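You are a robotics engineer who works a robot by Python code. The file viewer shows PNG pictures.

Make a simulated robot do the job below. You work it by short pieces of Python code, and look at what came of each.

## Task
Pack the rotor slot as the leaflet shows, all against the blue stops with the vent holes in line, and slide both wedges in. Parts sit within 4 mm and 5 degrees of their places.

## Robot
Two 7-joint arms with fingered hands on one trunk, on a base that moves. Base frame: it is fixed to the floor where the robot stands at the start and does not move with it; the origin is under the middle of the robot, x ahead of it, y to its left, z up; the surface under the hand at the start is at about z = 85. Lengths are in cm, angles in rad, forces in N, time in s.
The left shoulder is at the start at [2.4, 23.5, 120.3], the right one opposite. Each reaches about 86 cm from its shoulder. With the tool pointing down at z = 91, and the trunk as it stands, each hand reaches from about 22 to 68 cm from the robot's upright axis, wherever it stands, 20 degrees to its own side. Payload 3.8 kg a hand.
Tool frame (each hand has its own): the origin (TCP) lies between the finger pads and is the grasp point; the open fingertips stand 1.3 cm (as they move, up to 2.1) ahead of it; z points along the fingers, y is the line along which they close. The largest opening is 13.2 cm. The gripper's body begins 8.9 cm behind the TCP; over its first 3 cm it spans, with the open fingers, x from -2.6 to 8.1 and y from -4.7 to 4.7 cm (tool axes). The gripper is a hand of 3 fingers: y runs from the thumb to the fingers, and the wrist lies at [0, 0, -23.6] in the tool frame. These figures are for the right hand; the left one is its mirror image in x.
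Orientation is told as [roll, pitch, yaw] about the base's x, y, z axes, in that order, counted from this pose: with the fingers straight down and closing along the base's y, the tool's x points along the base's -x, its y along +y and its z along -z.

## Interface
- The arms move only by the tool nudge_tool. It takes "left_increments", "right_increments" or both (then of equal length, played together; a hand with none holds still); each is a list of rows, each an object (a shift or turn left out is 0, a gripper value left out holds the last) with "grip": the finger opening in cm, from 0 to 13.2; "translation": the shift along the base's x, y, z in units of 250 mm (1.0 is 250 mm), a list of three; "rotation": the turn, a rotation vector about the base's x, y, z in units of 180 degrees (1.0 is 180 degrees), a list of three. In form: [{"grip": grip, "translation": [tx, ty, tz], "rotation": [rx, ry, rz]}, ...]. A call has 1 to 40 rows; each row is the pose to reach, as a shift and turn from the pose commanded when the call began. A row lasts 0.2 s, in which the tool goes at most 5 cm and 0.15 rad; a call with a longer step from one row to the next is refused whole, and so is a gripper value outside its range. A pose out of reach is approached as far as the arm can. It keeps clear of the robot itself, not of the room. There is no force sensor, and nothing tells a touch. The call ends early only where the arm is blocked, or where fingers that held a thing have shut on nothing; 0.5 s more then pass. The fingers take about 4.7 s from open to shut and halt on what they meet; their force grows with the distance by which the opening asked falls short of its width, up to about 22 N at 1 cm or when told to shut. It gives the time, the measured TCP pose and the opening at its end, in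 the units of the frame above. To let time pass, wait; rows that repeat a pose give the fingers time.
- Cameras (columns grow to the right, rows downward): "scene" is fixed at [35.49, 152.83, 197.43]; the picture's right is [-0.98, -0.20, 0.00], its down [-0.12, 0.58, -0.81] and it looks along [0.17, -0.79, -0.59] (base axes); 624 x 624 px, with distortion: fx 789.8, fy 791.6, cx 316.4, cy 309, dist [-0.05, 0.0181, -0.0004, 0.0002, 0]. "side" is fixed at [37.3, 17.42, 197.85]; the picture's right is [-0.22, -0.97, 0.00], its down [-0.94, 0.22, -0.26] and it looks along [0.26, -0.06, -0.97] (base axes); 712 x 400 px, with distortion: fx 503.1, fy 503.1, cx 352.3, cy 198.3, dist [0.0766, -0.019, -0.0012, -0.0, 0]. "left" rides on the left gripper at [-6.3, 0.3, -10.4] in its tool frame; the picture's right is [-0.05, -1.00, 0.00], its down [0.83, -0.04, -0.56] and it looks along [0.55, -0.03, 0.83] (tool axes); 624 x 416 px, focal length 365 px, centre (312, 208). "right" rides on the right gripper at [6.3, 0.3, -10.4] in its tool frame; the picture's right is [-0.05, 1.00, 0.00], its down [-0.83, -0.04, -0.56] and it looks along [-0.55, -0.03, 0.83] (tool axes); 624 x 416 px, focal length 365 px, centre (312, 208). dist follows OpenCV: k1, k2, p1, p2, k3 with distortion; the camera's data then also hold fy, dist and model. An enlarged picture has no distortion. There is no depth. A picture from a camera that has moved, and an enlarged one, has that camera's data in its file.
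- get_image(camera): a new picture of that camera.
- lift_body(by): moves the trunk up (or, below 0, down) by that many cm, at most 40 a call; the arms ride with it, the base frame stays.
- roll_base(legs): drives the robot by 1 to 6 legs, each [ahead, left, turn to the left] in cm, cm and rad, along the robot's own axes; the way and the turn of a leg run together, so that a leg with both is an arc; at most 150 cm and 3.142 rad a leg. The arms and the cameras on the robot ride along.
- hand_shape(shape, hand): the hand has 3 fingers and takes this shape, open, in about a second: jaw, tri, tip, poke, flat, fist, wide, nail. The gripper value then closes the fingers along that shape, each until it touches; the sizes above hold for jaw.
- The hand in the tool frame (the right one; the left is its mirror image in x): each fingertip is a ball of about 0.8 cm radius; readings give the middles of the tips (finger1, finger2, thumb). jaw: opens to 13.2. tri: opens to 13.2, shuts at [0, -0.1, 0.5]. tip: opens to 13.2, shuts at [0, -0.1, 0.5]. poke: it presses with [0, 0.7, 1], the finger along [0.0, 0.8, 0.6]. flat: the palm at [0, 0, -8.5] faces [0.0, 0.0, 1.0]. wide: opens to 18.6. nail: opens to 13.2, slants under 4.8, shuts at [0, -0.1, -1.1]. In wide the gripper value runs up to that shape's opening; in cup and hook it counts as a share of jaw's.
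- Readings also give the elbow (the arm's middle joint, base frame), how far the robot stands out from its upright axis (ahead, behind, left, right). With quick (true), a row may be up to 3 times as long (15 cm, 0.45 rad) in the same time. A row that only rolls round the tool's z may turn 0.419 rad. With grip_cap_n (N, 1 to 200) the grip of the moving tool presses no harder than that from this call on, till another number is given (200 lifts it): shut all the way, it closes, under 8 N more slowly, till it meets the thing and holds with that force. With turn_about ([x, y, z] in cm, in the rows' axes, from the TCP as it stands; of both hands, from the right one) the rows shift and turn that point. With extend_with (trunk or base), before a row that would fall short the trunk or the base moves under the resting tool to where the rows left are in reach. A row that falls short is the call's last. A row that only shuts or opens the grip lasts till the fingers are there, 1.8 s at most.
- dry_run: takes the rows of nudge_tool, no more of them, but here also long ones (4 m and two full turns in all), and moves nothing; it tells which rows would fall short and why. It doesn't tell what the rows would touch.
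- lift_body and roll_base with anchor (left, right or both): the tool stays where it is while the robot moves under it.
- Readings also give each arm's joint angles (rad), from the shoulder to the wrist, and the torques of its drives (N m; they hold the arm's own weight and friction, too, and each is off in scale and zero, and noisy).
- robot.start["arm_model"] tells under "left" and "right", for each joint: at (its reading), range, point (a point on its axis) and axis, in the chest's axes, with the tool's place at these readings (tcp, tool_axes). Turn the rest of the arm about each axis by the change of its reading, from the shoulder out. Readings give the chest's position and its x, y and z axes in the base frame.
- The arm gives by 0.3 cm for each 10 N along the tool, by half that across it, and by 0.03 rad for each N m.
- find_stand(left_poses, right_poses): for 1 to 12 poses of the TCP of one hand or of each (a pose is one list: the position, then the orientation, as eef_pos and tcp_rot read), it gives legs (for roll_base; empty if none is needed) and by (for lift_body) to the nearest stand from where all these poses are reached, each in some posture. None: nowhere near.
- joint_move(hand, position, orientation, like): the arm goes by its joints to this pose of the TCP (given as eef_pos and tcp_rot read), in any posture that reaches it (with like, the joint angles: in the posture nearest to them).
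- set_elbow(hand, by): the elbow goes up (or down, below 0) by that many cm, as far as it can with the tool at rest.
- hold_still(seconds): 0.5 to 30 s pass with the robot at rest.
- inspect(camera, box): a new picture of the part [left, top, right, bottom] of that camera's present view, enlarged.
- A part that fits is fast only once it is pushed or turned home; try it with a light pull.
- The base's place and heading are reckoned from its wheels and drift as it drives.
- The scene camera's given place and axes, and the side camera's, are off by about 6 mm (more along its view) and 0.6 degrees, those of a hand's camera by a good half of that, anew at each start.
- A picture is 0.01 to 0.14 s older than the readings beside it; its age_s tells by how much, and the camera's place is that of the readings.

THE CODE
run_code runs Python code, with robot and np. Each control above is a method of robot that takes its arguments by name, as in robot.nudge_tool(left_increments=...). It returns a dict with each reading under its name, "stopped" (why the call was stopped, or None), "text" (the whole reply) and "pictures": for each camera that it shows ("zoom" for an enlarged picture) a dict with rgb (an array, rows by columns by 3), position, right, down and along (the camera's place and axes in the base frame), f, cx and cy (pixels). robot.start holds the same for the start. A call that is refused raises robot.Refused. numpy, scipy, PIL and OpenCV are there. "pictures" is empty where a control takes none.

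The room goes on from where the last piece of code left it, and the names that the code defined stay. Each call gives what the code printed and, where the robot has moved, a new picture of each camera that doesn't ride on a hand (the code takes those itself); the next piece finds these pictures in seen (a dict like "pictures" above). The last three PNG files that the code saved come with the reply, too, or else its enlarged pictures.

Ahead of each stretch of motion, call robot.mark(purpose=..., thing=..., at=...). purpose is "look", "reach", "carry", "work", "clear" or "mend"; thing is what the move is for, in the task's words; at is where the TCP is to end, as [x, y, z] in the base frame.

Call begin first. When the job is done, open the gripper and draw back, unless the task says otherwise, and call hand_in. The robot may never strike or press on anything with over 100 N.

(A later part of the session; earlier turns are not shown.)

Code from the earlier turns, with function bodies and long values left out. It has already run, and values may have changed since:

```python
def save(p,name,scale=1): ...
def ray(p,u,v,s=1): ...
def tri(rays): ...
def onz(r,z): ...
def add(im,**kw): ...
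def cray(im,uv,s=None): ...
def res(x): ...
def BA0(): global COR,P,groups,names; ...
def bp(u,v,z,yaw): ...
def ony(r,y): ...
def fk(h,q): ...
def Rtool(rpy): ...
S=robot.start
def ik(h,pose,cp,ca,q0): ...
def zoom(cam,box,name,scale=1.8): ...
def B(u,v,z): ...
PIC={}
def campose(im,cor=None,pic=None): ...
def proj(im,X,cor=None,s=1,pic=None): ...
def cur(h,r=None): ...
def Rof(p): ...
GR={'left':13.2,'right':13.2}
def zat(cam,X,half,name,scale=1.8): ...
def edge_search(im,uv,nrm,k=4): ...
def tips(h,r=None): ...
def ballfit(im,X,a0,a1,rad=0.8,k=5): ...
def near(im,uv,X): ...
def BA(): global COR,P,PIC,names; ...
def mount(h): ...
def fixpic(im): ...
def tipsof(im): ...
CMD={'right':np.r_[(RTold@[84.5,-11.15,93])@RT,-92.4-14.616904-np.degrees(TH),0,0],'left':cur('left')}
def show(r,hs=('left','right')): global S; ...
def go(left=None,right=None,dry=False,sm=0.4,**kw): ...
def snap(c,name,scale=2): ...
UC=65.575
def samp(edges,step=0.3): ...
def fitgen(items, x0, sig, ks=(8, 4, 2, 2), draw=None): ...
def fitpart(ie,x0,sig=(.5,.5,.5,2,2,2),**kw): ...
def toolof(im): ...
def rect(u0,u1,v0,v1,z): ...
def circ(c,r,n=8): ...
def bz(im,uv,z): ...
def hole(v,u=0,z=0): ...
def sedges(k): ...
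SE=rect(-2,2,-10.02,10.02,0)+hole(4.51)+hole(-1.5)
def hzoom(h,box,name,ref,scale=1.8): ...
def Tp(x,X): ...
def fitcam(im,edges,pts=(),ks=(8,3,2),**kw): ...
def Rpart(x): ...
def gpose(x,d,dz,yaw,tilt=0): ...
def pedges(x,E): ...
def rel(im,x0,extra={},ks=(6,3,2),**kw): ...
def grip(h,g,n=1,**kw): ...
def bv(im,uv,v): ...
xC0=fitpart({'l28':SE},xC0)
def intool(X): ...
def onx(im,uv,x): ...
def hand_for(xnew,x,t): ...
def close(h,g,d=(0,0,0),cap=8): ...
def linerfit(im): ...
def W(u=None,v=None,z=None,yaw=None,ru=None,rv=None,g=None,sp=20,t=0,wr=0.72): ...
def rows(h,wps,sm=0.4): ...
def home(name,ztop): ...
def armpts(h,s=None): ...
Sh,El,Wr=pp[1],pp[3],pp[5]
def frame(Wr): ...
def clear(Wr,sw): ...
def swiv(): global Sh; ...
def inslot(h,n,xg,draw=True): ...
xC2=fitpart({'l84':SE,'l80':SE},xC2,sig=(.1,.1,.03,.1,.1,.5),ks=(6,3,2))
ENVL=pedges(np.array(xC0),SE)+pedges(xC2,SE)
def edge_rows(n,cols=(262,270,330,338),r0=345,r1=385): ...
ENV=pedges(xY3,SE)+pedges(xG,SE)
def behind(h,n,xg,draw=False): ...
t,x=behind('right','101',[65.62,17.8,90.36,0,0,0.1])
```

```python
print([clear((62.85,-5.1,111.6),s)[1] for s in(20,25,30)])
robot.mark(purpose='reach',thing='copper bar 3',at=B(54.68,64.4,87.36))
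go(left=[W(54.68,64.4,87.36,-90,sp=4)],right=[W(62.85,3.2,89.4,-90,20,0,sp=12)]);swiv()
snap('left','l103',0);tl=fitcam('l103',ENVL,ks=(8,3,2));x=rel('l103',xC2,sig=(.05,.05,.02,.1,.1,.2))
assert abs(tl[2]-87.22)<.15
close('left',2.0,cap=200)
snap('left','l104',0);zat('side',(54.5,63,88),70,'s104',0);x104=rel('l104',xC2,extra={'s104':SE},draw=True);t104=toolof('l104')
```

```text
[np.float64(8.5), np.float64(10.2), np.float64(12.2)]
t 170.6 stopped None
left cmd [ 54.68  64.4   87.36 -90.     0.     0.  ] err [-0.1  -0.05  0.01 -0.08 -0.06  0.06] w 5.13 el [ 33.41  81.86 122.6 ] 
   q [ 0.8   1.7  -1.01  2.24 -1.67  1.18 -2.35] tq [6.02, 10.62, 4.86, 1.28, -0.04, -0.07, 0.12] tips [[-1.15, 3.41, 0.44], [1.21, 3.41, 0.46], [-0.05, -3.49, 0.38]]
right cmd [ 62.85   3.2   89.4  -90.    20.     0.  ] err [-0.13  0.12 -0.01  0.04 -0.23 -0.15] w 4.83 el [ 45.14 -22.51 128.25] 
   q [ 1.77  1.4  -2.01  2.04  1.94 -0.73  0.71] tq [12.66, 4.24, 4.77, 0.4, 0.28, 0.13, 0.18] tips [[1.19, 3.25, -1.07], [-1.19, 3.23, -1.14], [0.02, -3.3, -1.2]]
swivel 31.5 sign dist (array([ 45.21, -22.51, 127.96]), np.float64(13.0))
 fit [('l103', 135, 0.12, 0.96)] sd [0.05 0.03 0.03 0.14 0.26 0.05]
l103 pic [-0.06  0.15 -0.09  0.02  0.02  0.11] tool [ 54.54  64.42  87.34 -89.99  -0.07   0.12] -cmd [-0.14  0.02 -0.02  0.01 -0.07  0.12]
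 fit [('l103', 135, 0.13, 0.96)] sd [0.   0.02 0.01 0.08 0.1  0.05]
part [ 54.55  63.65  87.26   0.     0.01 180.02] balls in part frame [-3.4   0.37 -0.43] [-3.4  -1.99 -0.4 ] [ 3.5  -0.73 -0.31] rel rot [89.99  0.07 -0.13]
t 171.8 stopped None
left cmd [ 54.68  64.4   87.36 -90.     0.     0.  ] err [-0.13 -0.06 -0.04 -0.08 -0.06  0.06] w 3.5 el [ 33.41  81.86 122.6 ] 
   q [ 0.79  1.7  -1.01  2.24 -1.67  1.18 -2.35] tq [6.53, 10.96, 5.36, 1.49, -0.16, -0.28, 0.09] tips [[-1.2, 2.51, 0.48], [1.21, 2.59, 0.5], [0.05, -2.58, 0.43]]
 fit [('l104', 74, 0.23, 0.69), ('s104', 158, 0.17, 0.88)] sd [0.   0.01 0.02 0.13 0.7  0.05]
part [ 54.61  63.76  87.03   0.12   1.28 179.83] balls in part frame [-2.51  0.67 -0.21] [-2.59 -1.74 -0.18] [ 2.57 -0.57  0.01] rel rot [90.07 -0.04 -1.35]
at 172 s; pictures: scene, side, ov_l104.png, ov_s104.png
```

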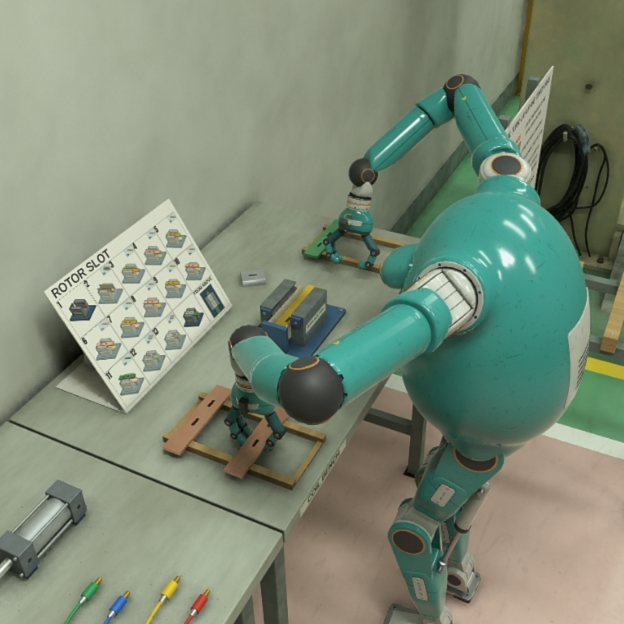

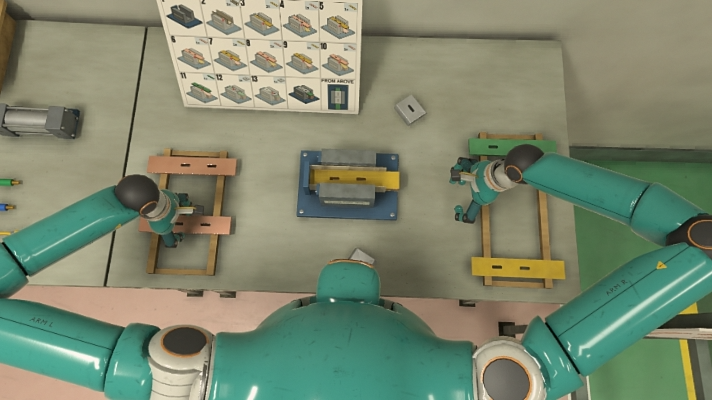

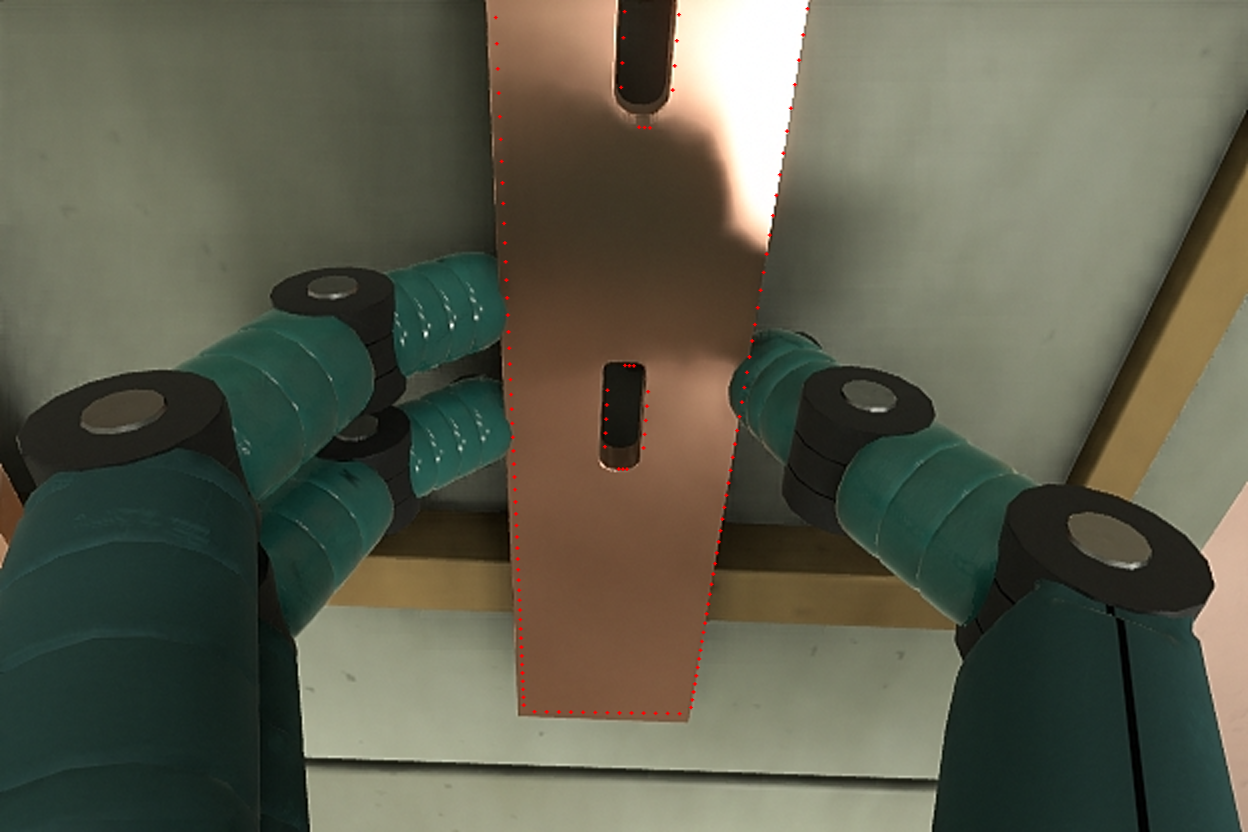

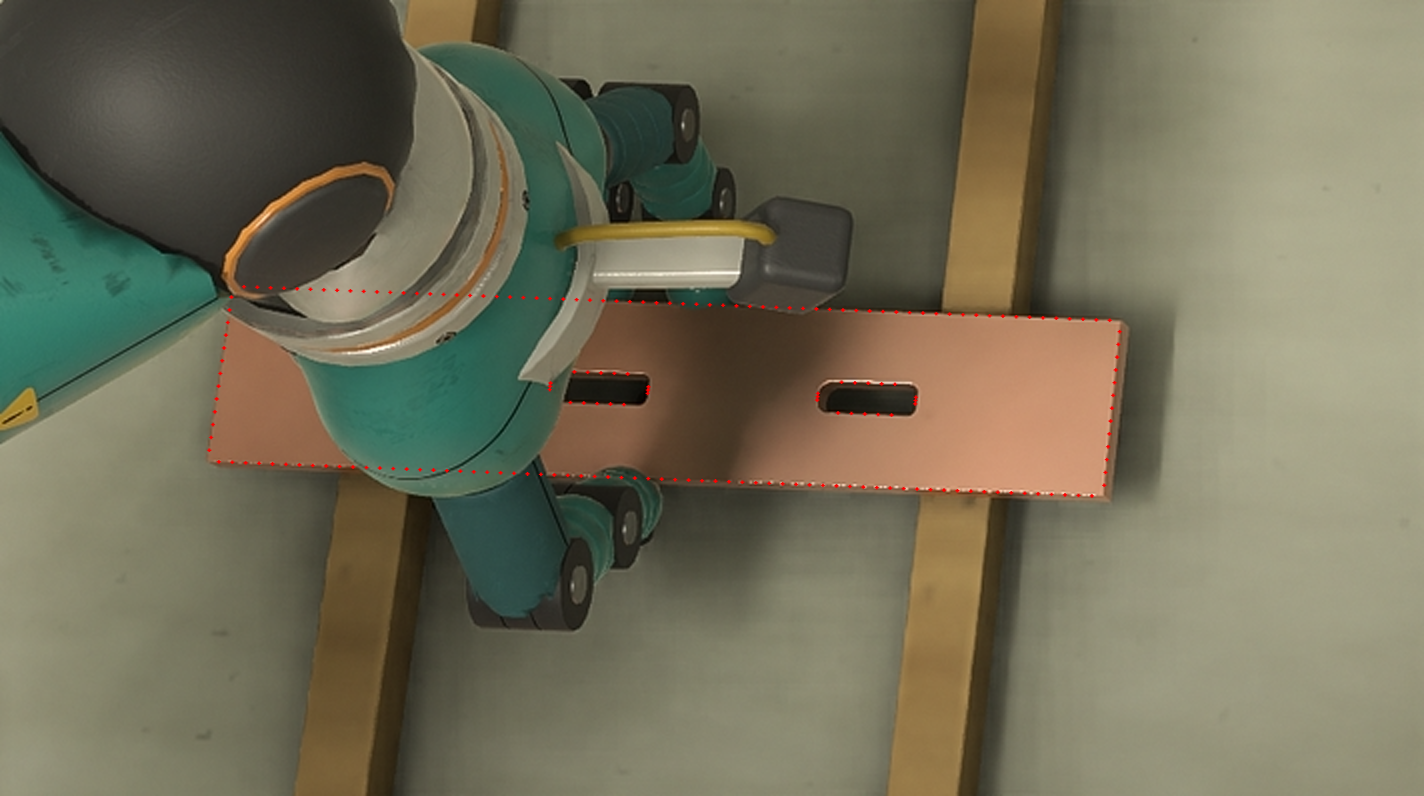

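```python
robot.mark(purpose='carry',thing='copper bar 3',at=B(65.6,17.1,91.3))
go(left=[W(z=89.2,ru=-2.0,sp=4)])
ENVL=pedges(np.array(xC0),SE)
snap('left','l105',0);PIC['l105']=PIC['l103']*0;t105=toolof('l105');print(t105)
x105=rel('l105',np.r_[t105[0],t105[1]-.78,t105[2]-.1,0,0,180],ks=(12,6,3,2),draw=True)
print(edge_rows('l104'),edge_rows('l105'))
```

```text
t 173.3 stopped None
left cmd [ 54.68  64.4   89.2  -90.    -2.     0.  ] err [-0.1  -0.14  0.15 -0.14 -0.06  0.18] w 3.5 el [ 32.5   82.   124.09] 
   q [ 0.81  1.76 -0.98  2.24 -1.58  1.17 -2.4 ] tq [8.05, 11.67, 5.95, 0.8, 0.1, -0.13, 0.01] tips [[-1.2, 2.57, 0.51], [1.21, 2.59, 0.5], [0.05, -2.58, 0.43]]
[ 54.6   64.28  89.35 -90.12  -2.04   0.17]
 fit [('l105', 130, 0.13, 0.92)] sd [0.01 0.02 0.02 0.14 0.69 0.05]
part [ 54.68  63.5   89.28  -0.14  -0.76 179.78] balls in part frame [-2.49  0.44 -0.36] [-2.5  -1.97 -0.42] [ 2.67 -0.81 -0.36] rel rot [90.1   2.19  0.6 ]
[357.48 357.91 360.35 360.55] [363.14 363.5  366.46 366.67]
at 173 s; pictures: scene, side, ov_l105.png
```

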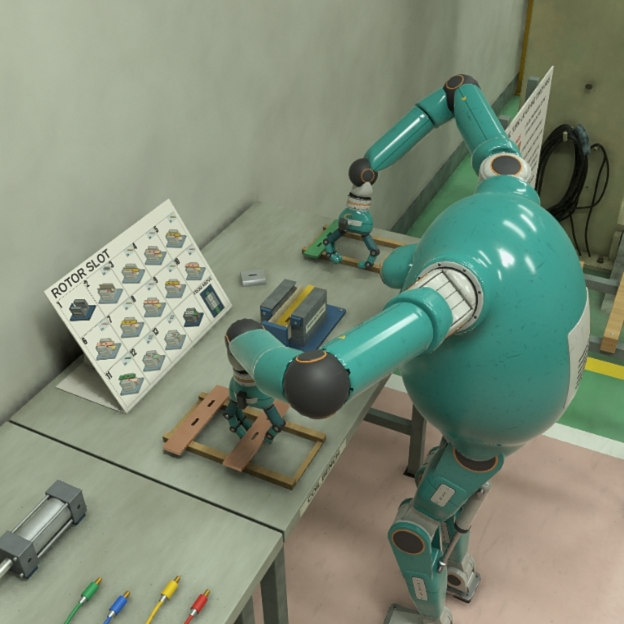

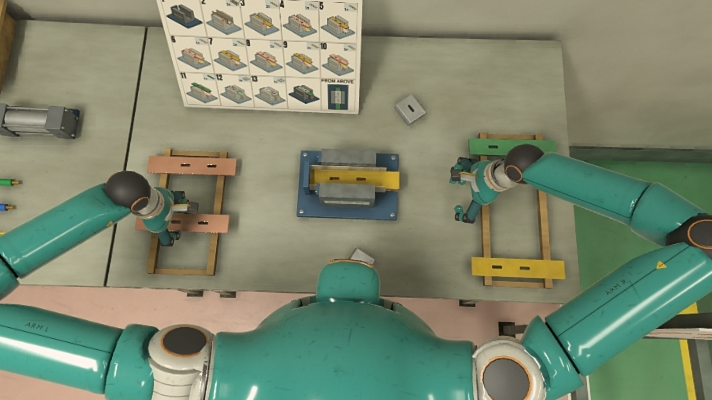

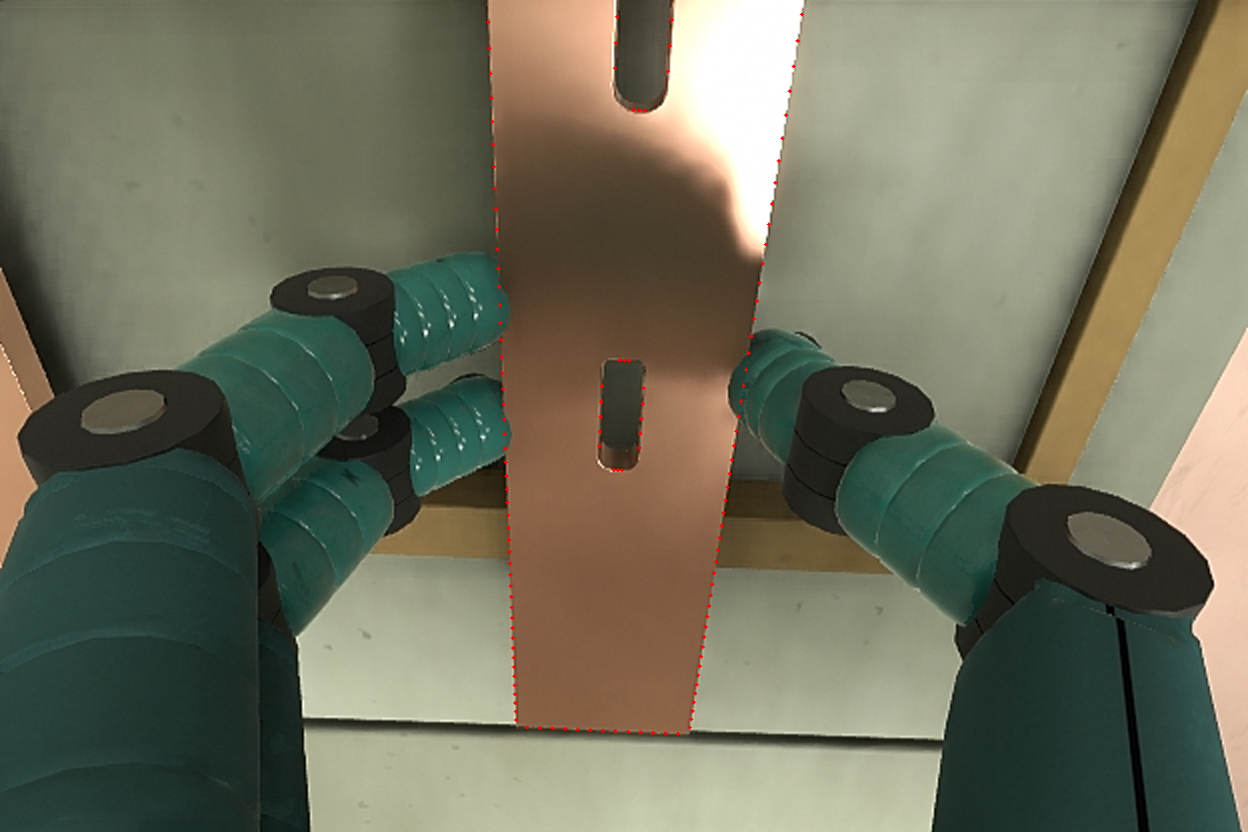

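```python
p=hand_for(np.array([65.61,17.78,95.6,0,0,0.15]),x105,t105)-np.array([0.03,-.09,.03,-.2,-.1,.1]);print(p)
LW=[W(55.2,63,92,-75,sp=8),W(61,47,97.4,35,1.2,-1.2),W(p[0],25,97.2,*p[3:],sp=18),W(*p,sp=8)]
go(left=LW,sm=0.6,dry=True)
```

```text
[65.67 17.09 95.63 90.45  2.28  0.51]
31 left hand would fall short: row 26, 27, 28, 29, 30, 31 (row 26: joint 7 at its end (1 is at the shoulder); short by 0.5 cm and 1.85 rad; another posture of the arm reaches the last pose; with extend_with the robot looks for a place from which the rows are in reach)
left fingertips at the last pose, as now bent (base frame): [[65.6, 1.8, 95.3], [65.0, -0.6, 95.2], [70.3, -0.7, 95.3]]
at 173 s; pictures: scene, side
```

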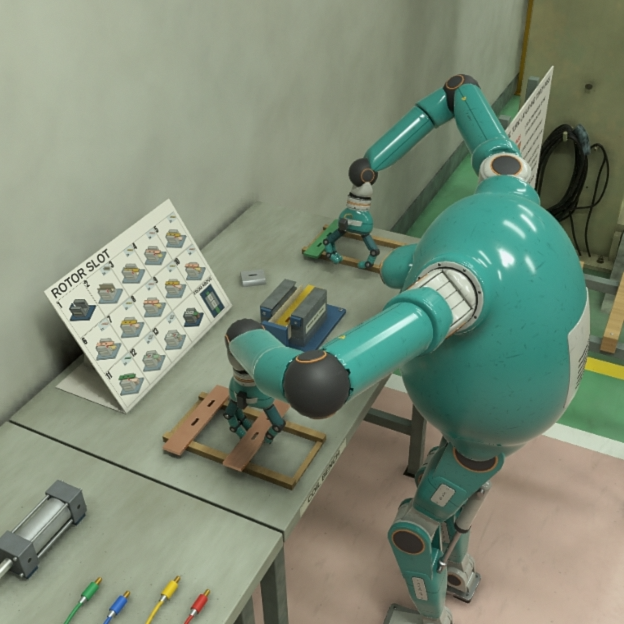

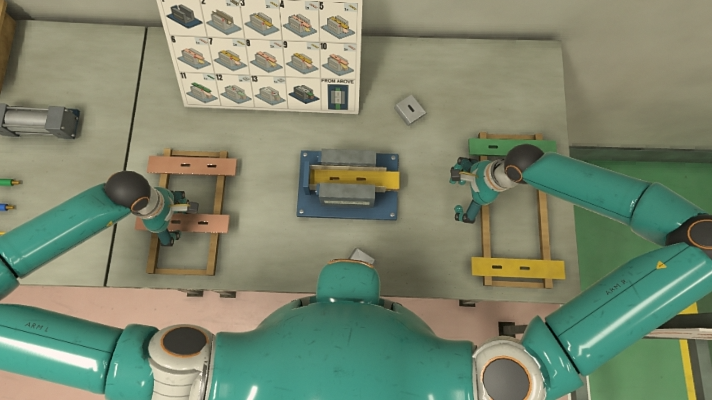

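```python
rows0=rows
def rows(h,w,sm):
    R,c=rows0(h,w,sm);prev=np.zeros(3)
    for r in R:
        v=np.array(r['rotation']);n=np.linalg.norm(v)
        if n>.5:
            v2=v*(n-2)/n
            if np.linalg.norm(v2-prev)<np.linalg.norm(v-prev): v=v2
        r['rotation']=[float(a) for a in v];prev=v
    return R,c
go(left=LW,sm=0.6,dry=True);print([np.round(r['rotation'],3) for r in rows('left',LW,.6)[0][-8:]])
```

```text
31 every row is in reach
left fingertips at the last pose, as now bent (base frame): [[65.6, 1.8, 95.3], [65.0, -0.6, 95.2], [70.3, -0.7, 95.3]]
[array([ 0.  , -0.  ,  0.98]), array([ 0., -0.,  1.]), array([ 0., -0.,  1.]), array([ 0., -0.,  1.]), array([ 0., -0.,  1.]), array([ 0., -0.,  1.]), array([ 0., -0.,  1.]), array([ 0., -0.,  1.])]
at 173 s; pictures: scene, side
```

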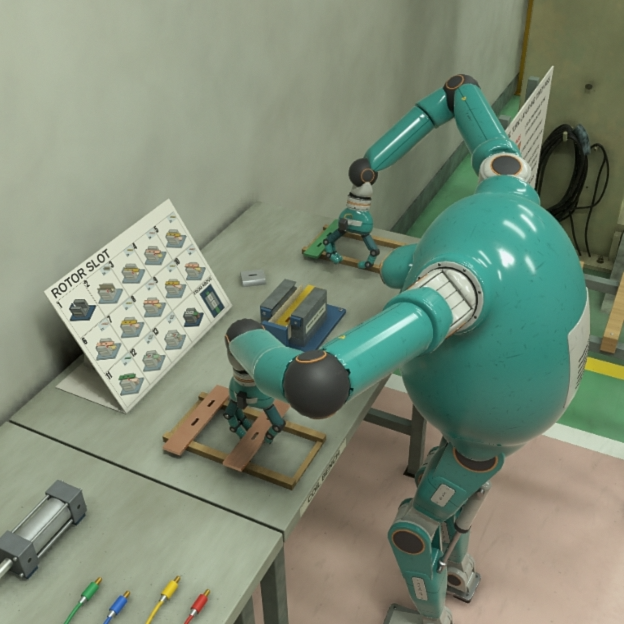

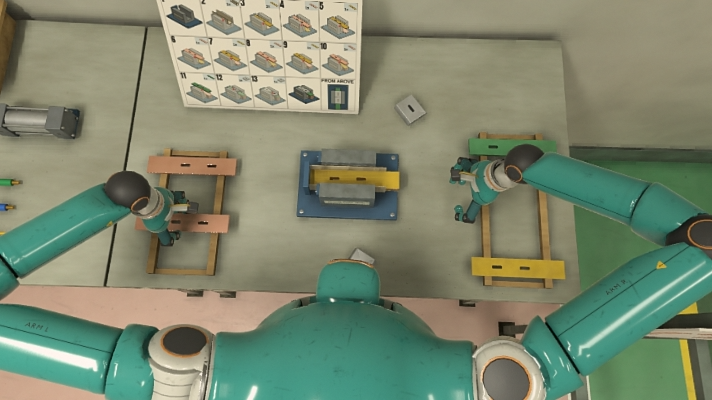

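```python
go(left=LW,sm=0.6)
t,x=inslot('left','106',[65.61,17.78,95.6,0,0,0.15]);print(edge_rows('l106'))
```

```text
t 180.1 stopped None
left cmd [65.67 17.09 95.63 90.45  2.28  0.51] err [ 0.   -0.16 -0.09 -0.25  0.01  0.19] w 3.43 el [ 59.06  44.55 117.25] 
   q [ 1.63  0.24 -1.17  1.38 -1.68  1.7   1.44] tq [16.98, 5.58, 6.94, 2.24, 0.0, 0.1, 0.05] tips [[-1.22, 2.48, 0.49], [1.23, 2.46, 0.5], [0.05, -2.58, 0.43]]
 fit [('l106', 164, 0.12, 0.82)] sd [0.03 0.01 0.03 0.06 0.1  0.04]
l106 pic [ 0.07  0.06 -0.04  0.05  0.43  0.09] tool [65.64 17.   95.53 90.3   2.2   1.09] -cmd [-0.04 -0.09 -0.11 -0.15 -0.08  0.58]
 fit [('l106', 132, 0.25, 0.88), ('s106', 150, 0.28, 0.85)] sd [0.   0.01 0.01 0.12 0.46 0.05]
part [65.55 17.75 95.4   0.   -0.09  0.29] balls in part frame [-2.41  0.48 -0.28] [-2.39 -1.97 -0.34] [ 2.65 -0.79 -0.33] rel rot [90.02  2.2   1.17]
[363.24 363.47 365.47 365.58]
at 180 s; pictures: scene, side, ov_l106.png, ov_s106.png
```

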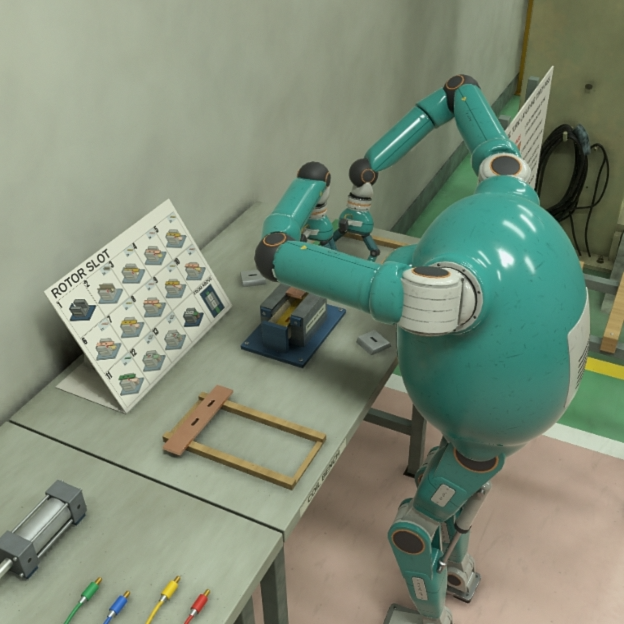

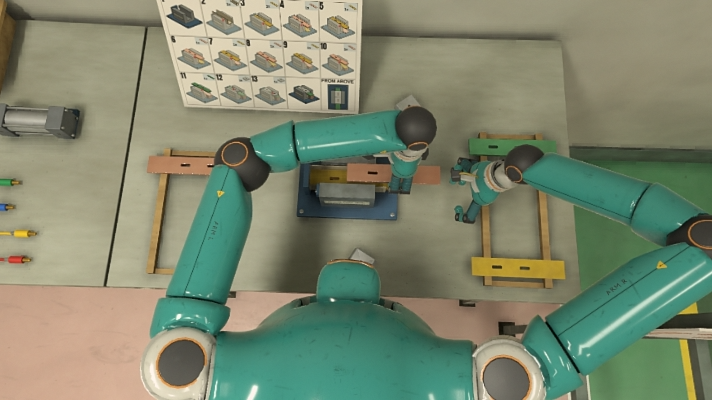

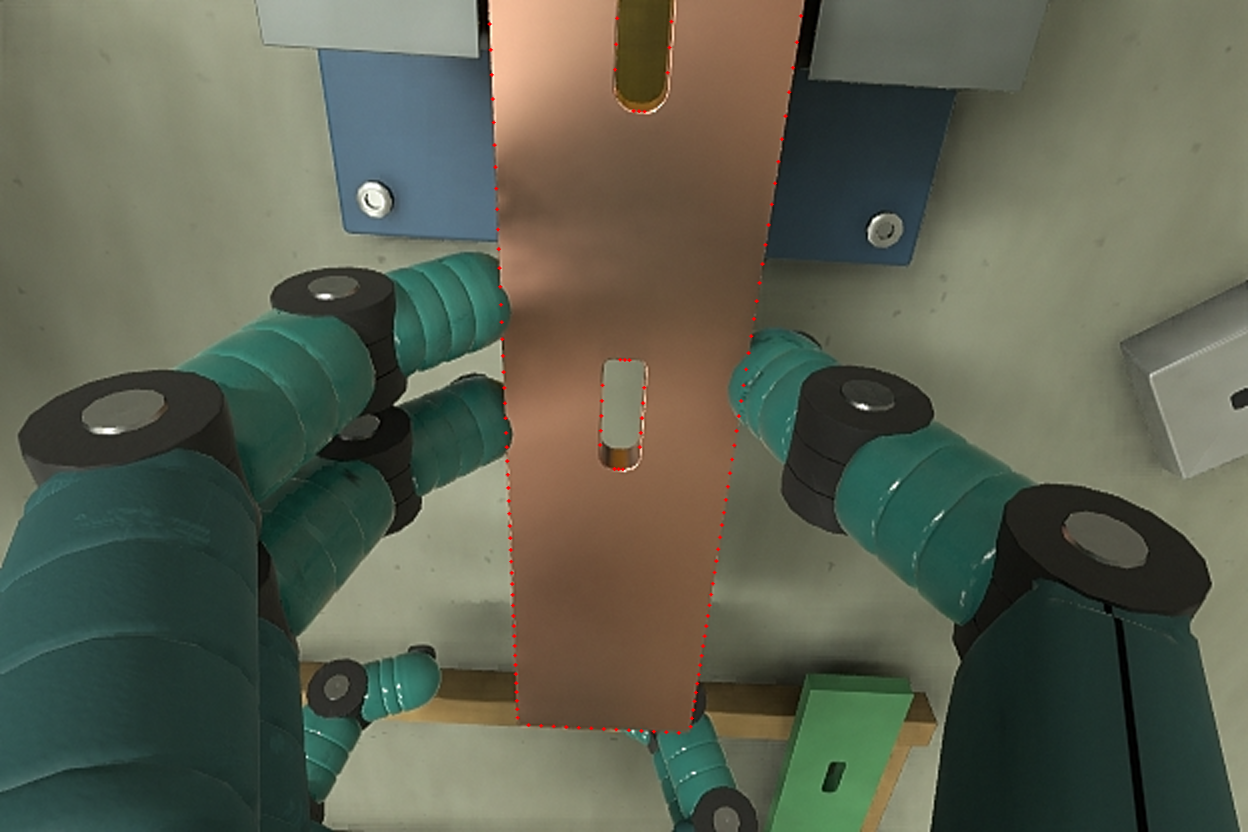

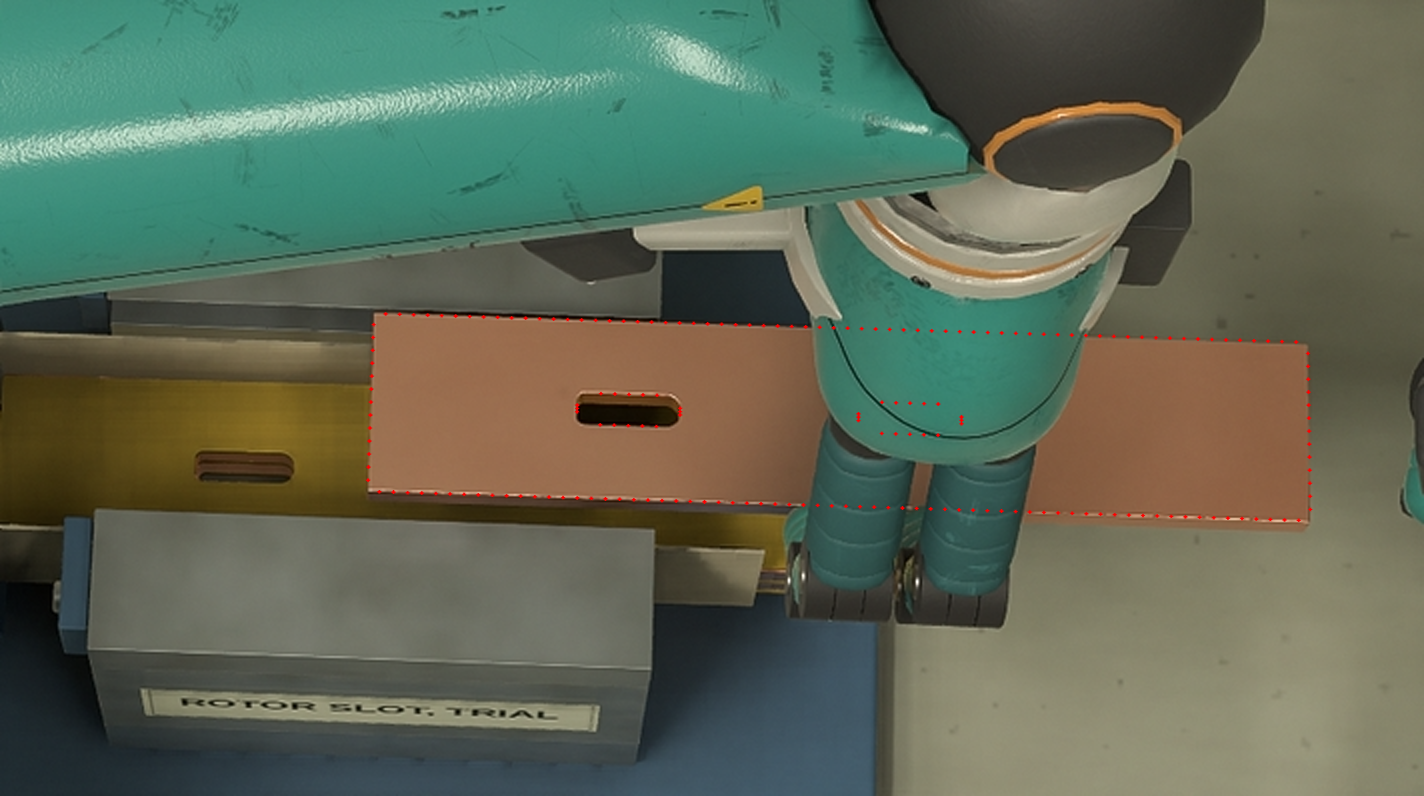

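```python
go(left=[W(65.73,17.09,94.4,90.2,2.05,0.5,sp=4),W(z=91.42,sp=4)])
t,x=inslot('left','107',[65.61,17.78,91.25,0,0,0.1],draw=False);print(edge_rows('l107'))
```

```text
t 182.0 stopped None
left cmd [65.73 17.09 91.42 90.2   2.05  0.5 ] err [-0.03 -0.37  0.03  0.    0.24  0.2 ] w 3.43 el [ 58.89  45.03 114.59] 
   q [ 1.57  0.22 -1.22  1.35 -1.73  1.63  1.43] tq [16.81, 4.46, 6.81, 1.86, -0.36, -0.05, -0.01] tips [[-1.2, 2.55, 0.48], [1.08, 2.68, 0.44], [0.05, -2.58, 0.43]]
 fit [('l107', 78, 0.22, 0.79)] sd [0.03 0.01 0.02 0.05 0.13 0.05]
l107 pic [ 0.11  0.15 -0.11  0.07  0.04  0.16] tool [65.79 16.97 91.35 90.4   2.31  0.67] -cmd [ 0.06 -0.12 -0.07  0.2   0.26  0.17]
 fit [('l107', 132, 0.18, 0.89), ('s107', 123, 0.2, 0.8)] sd [0.   0.01 0.02 0.11 0.51 0.05]
part [65.69 17.74 91.28  0.55 -0.21  0.59] balls in part frame [-2.46  0.46 -0.34] [-2.6  -1.82 -0.38] [ 2.67 -0.81 -0.36] rel rot [89.8   1.76  0.85]
[361.59 361.77 364.44 364.6 ]
at 182 s; pictures: scene, side, 355_zoom.png
```

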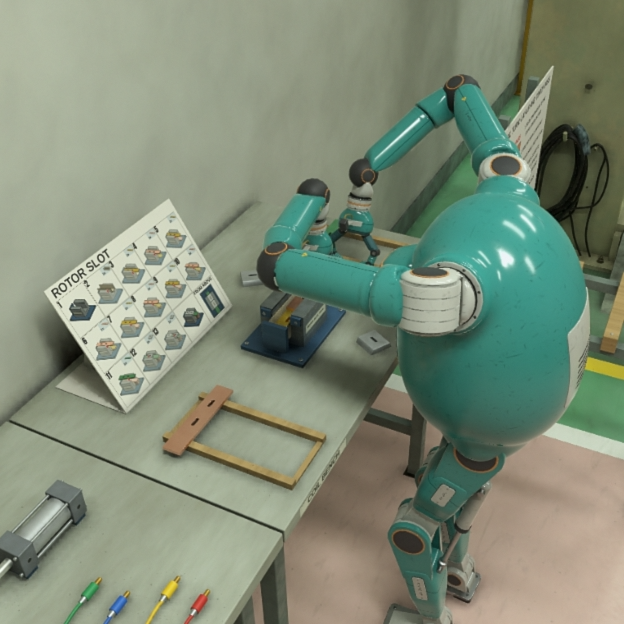

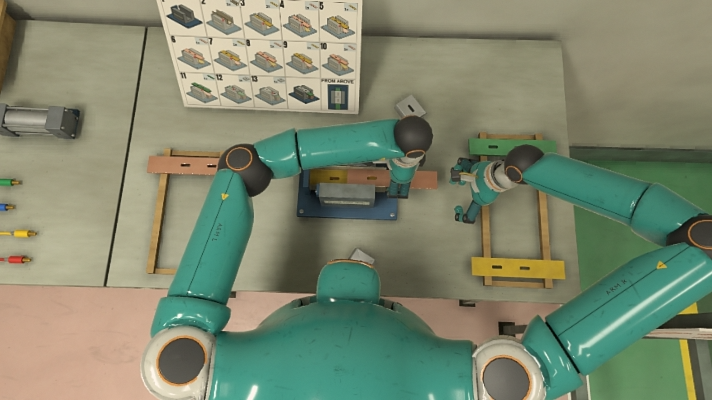

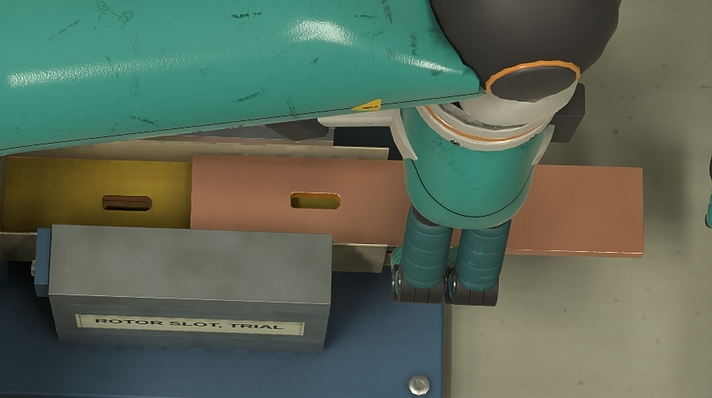

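```python
def letgo(dz):
    r=robot.nudge_tool(left_increments=[{'grip':g,'translation':[0,0,-dz*k/25]} for g,k in((3.2,.3),(3.2,.6),(5.2,.9),(5.2,1))]);GR['left']=5.2;CMD['left'][2]-=dz;show(r,['left']);return r
r=letgo(.2)
assert r['left_gripper_width']>4.7
robot.mark(purpose='clear',thing='copper bar 3',at=B(65.4,17.5,98.5))
go(left=[W(65.7,16.7,94.5,90,1,0,sp=10),W(65.4,17.5,98.5,88,0,0,sp=14)],right=[W(62.9,5.0,89.4,sp=4)])
snap('right','r108',0);zat('side',(UC,21,91),70,'s108',0);t,x=behind('right','108',[65.67,17.75,91.07,0,0,0.5],draw=True)
swiv();Sh0=Sh.copy()
for d in((0,0),(0,6),(0,8),(0,10),(0,12),(2,8),(-2,8),(-3,10)):
    Sh=Sh0+np.r_[d,0];print(d,[clear((47.45,-11.6,109.8),s)[1] for s in(20,25,30)],clear((47.45,-11.6,109.8),30)[0],'G dist',np.linalg.norm(Sh-[75.5,-13,110]),'A',np.linalg.norm(Sh-[85.3,13,110]))
Sh=Sh0;print(Sh0)
```

```text
t 183.8 stopped None
left cmd [65.73 17.09 91.22 90.2   2.05  0.5 ] err [ 0.06 -0.16 -0.03  0.01  0.35  0.2 ] w 5.14 el [ 58.71  44.9  114.62] 
   q [ 1.57  0.22 -1.23  1.35 -1.73  1.63  1.42] tq [14.78, 3.88, 5.47, 1.82, -0.06, -0.03, 0.06] tips [[-1.24, 3.4, 0.66], [1.21, 3.4, 0.46], [0.03, -3.41, 0.44]]
t 185.5 stopped None
left cmd [65.4 17.5 98.5 88.   0.   0. ] err [-0.15 -0.26  0.11  0.   -0.06 -0.06] w 5.14 el [ 59.01  46.45 118.6 ] 
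   q [ 1.65  0.29 -1.13  1.44 -1.64  1.7   1.43] tq [15.28, 4.25, 5.65, 1.33, 0.04, 0.0, 0.11] tips [[-1.24, 3.4, 0.66], [1.21, 3.4, 0.46], [0.03, -3.41, 0.44]]
right cmd [ 62.9   5.   89.4 -90.   20.    0. ] err [-0.16 -0.06 -0.13  0.   -0.4  -0.11] w 4.83 el [ 46.57 -21.73 128.25] 
   q [ 1.79  1.35 -2.03  2.05  1.92 -0.7   0.77] tq [12.74, 4.25, 4.69, 0.78, 0.14, 0.23, 0.21] tips [[1.19, 3.25, -1.07], [-1.19, 3.23, -1.14], [0.02, -3.3, -1.2]]
 fit [('s108', 135, 0.25, 0.79)] sd [0.01 0.01 0.02 0.05 0.1  0.06]
side only [65.66 17.71 91.07  0.   -0.    0.42]
raw tool [ 62.72   5.01  89.22 -90.    19.64  -0.07]
 fit [('r108', 26, 0.3, 0.77)] sd [0.05 0.05 0.05 0.28 0.28 0.27]
r108 pic [-0.07  0.04  0.05  0.03  0.03  0.04] tool [ 62.64   5.04  89.28 -89.96  19.66  -0.02] -cmd [-0.26  0.04 -0.12  0.04 -0.34 -0.02]
 fit [('r108', 26, 0.3, 0.77)] sd [0.01 0.01 0.01 0.02 0.02 0.02]
part [65.66 17.71 91.07  0.   -0.    0.42] balls in part frame [  0.14 -11.69  -1.01] [  0.1  -13.93  -1.81] [ -6.42 -12.74  -1.43] rel rot [-90.41  19.66  -0.17]
swivel 32.3 sign dist (array([ 46.4 , -21.62, 128.33]), np.float64(14.4))
(0, 0) [np.float64(2.7), np.float64(3.2), np.float64(4.3)] [ 29.68 -28.62 126.81] G dist 52.10453805900735 A 60.069553975007445
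(0, 6) [np.float64(7.6), np.float64(7.5), np.float64(7.8)] [ 25.52 -22.69 126.85] G dist 54.244046183392946 A 59.36231948601616
(0, 8) [np.float64(9.0), np.float64(8.9), np.float64(9.1)] [ 24.57 -20.64 126.8 ] G dist 55.0841274749866 A 59.25984752000599
(0, 10) [np.float64(10.4), np.float64(10.2), np.float64(10.4)] [ 23.8  -18.59 126.72] G dist 55.983083632603524 A 59.224775908642044
(0, 12) [np.float64(11.6), np.float64(11.5), np.float64(11.6)] [ 23.21 -16.55 126.6 ] G dist 56.938126122569116 A 59.25722432550629
(2, 8) [np.float64(9.3), np.float64(9.1), np.float64(9.2)] [ 24.51 -20.41 126.85] G dist 53.330069181585934 A 57.291925323962786
(-2, 8) [np.float64(8.9), np.float64(8.8), np.float64(9.0)] [ 24.55 -20.75 126.73] G dist 56.854427448074844 A 61.229848512487706
(-3, 10) [np.float64(10.1), np.float64(10.1), np.float64(10.2)] [ 23.74 -18.78 126.56] G dist 58.603352158104656 A 62.18216233439149
[ 26.96   2.96 120.19]
at 185 s; pictures: scene, side, ov_r108.png
```

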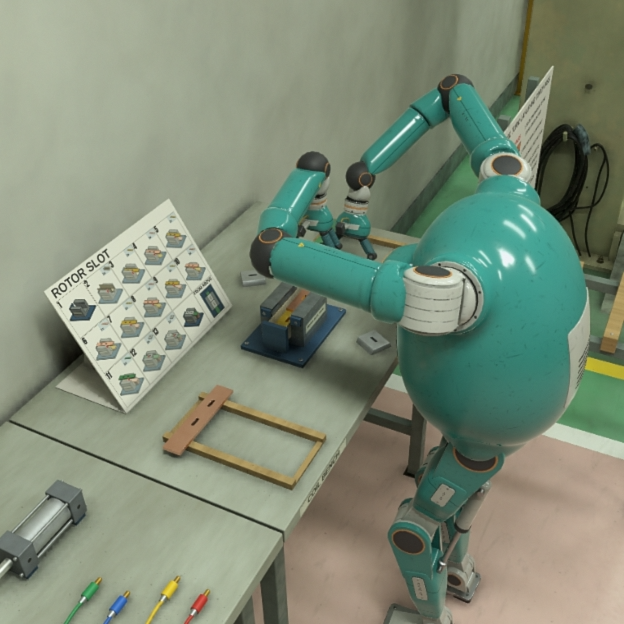

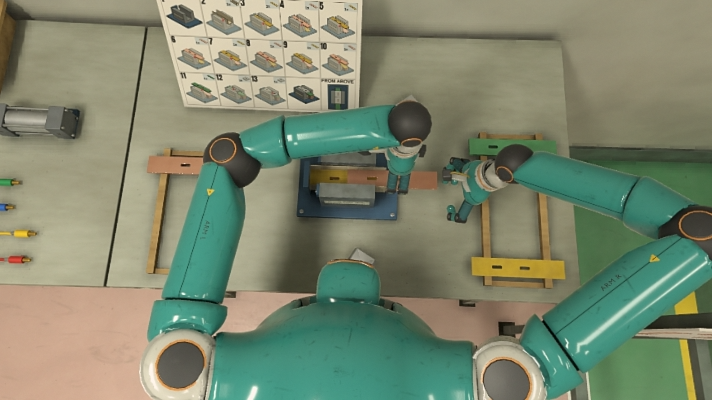

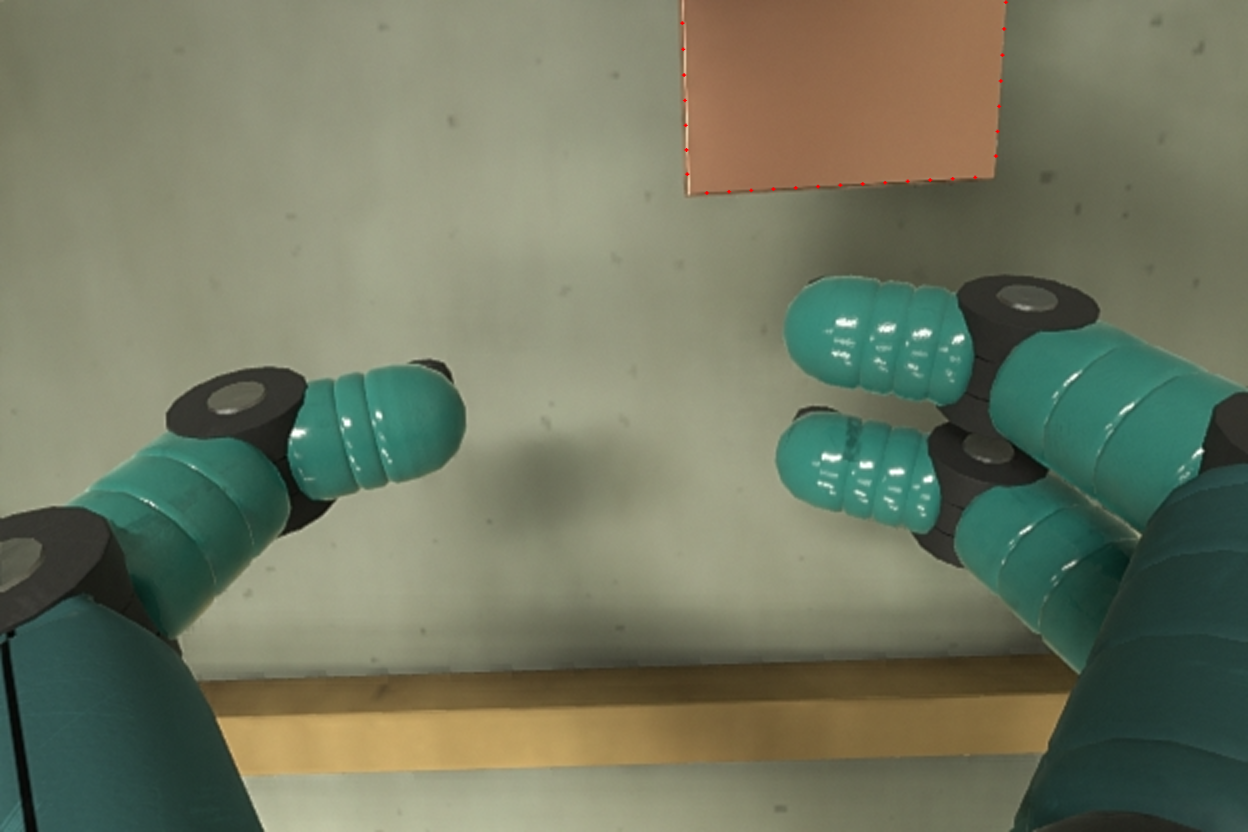

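```python
robot.mark(purpose='work',thing='push copper bar 3 against the blue stop',at=B(62.85,14.75,89.42))
LW=[W(65,36,99.5,20),W(68,52,96,-65),W(68.5,56.1,92.5,-89.6)]
RW=[W(62.9,5.3,89.42,t=0.6),W(62.85,13.7,sp=5),W(v=14.75,sp=2.5)]
go(left=LW,right=RW)
x=home('s109',91.07);print(linerfit('s109'));print(S['text'])
```

```text
t 190.5 stopped None
left cmd [ 68.5  56.1  92.5 -89.6   0.    0. ] err [-0.05 -0.09  0.18  0.04 -0.12  0.29] w 5.14 el [ 46.57  76.21 116.93] 
   q [ 1.17  1.25 -1.01  1.84 -1.62  1.54 -2.3 ] tq [11.63, 8.0, 5.85, 1.71, -0.09, -0.16, 0.13] tips [[-1.24, 3.4, 0.66], [1.21, 3.4, 0.46], [0.03, -3.41, 0.44]]
right cmd [ 62.85  14.75  89.42 -90.    20.     0.  ] err [-0.06 -0.13  0.07 -0.12 -0.29 -0.15] w 4.87 el [ 52.1  -15.37 129.21] 
   q [ 1.87  1.09 -2.02  2.07  1.81 -0.62  1.12] tq [14.52, 3.21, 5.88, 1.18, 0.19, 0.81, 0.13] tips [[1.18, 3.17, -1.0], [-1.19, 3.23, -1.14], [0.02, -3.3, -1.2]]
 fit [('s109', 128, 0.16, 0.96)] sd [0.01 0.01 0.03 0.1  0.1  0.06]
top part [65.55 26.12 91.07 -0.01 -0.01  0.39]
 fit [('s109', 54, 0.07, 0.94)] sd [0.01 0.08]
[65.59  0.13]
time_s: 190.5
left_eef_pos: [80.29, 37.1, 92.68]
left_tcp_rot: [-0.005, -0.002, -1.816]
left_gripper_width: 5.14
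left_shape: jaw
left_fingertips: [[-1.24, 3.4, 0.66], [1.21, 3.4, 0.46], [0.03, -3.41, 0.44]]
left_joint angles: [1.169, 1.253, -1.009, 1.843, -1.621, 1.539, -2.3]
left_joint torques: [11.63, 8.0, 5.85, 1.71, -0.09, -0.16, 0.13]
left_elbow: [64.16, 62.13, 116.93]
right_eef_pos: [64.45, -1.56, 89.49]
right_tcp_rot: [0.002, 0.344, -1.825]
right_gripper_width: 4.87
right_shape: nail
right_fingertips: [[1.18, 3.17, -1.0], [-1.19, 3.23, -1.14], [0.02, -3.3, -1.2]]
right_joint angles: [1.874, 1.093, -2.023, 2.068, 1.808, -0.621, 1.119]
right_joint torques: [14.52, 3.21, 5.88, 1.18, 0.19, 0.81, 0.13]
right_elbow: [46.6, -27.92, 129.21]
left joints allow a turn about the tool's z of: [0.698, -5.236]
right joints allow a turn about the tool's z of: [2.618, -4.189]
trunk travel left (down, up): [-48.0, 0.1]
robot x, y, heading: [30.68, 19.54, -0.257]
stands out: [50.8, 28.0, 56.3, 49.6]
chest position: [28.75, 19.81, 118.24]
chest axes: [[0.9602, -0.2475, -0.1296], [0.2497, 0.9683, 0.0003], [0.1255, -0.0326, 0.9916]]
at 191 s; pictures: scene, side, ov_s109.png
```

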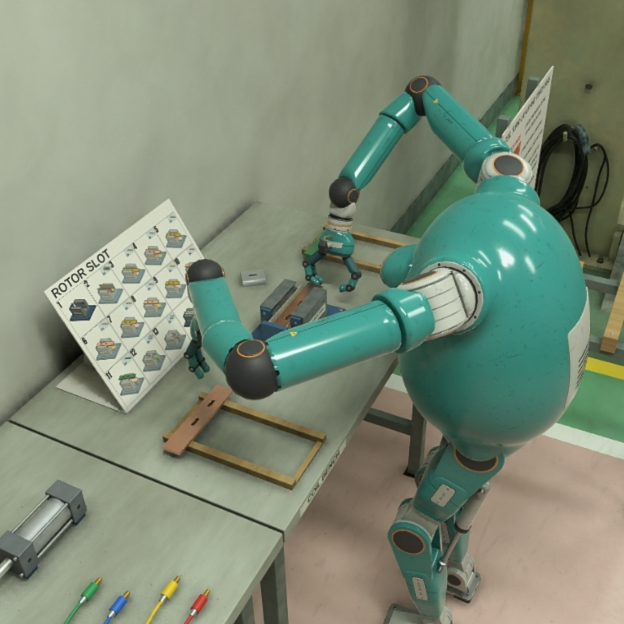

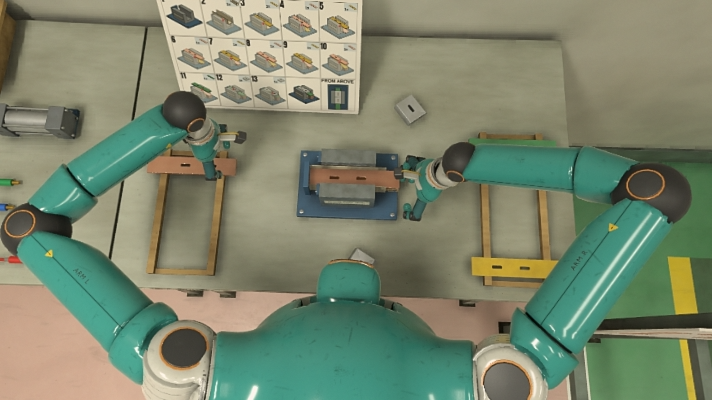

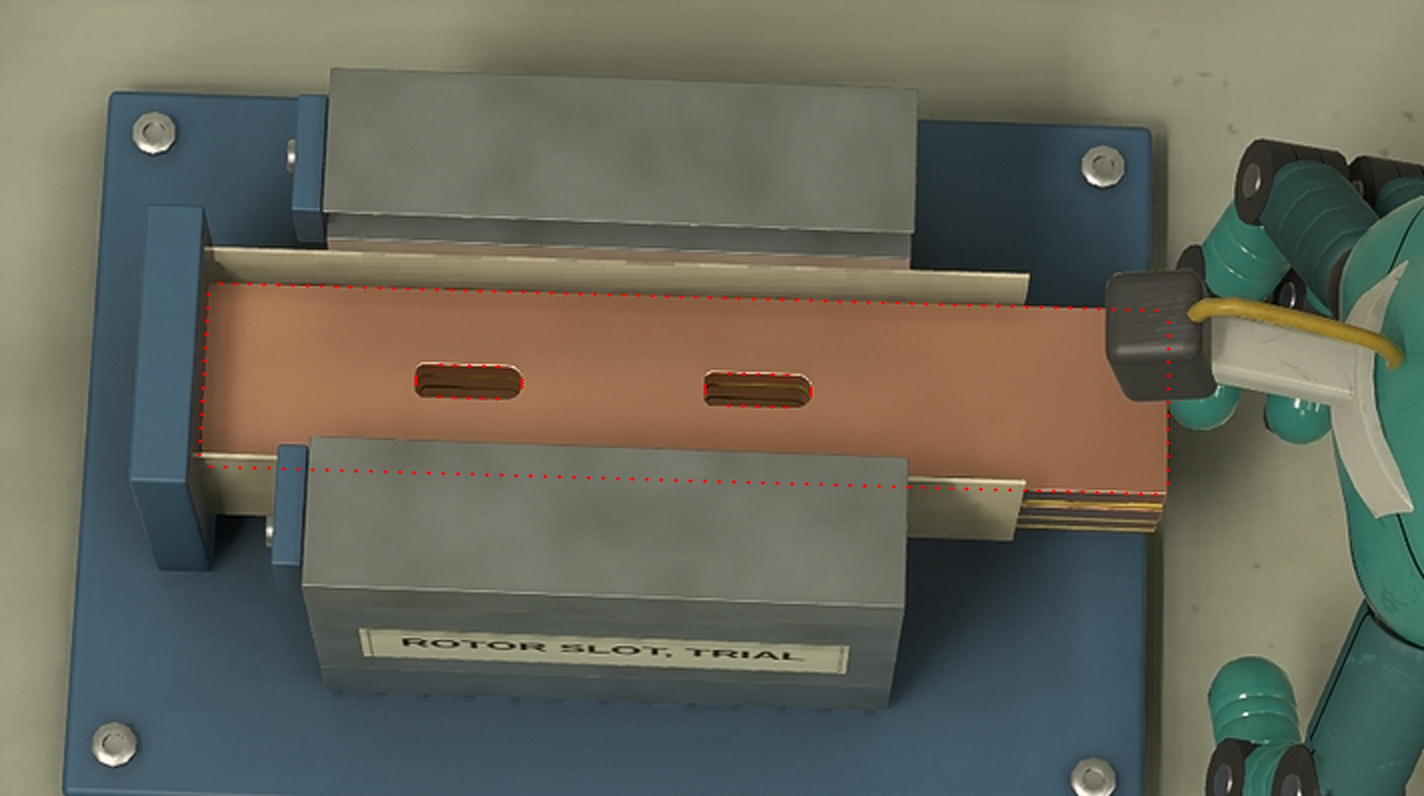

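```python
print([clear((57,3,115),s)[1] for s in(20,25,30)])
go(left=[W(66,40,97.4,0),W(65.7,16.5,97.2,90,2,0),W(65.7,8.6,95.6),W(z=92.2)],dry=True)
```

```text
[np.float64(12.6), np.float64(14.5), np.float64(16.4)]
27 left hand would fall short: row 24, 25, 26, 27 (row 24: the arm would meet the other arm; short by 1.5 cm and 0.017 rad; the last pose is in reach with the trunk moved by -15.0 cm; with extend_with the robot looks for a place from which the rows are in reach)
left fingertips at the last pose, as now bent (base frame): [[62.7, -6.2, 91.7], [62.1, -8.6, 91.7], [69.1, -9.2, 91.9]]
at 191 s; pictures: scene, side
```

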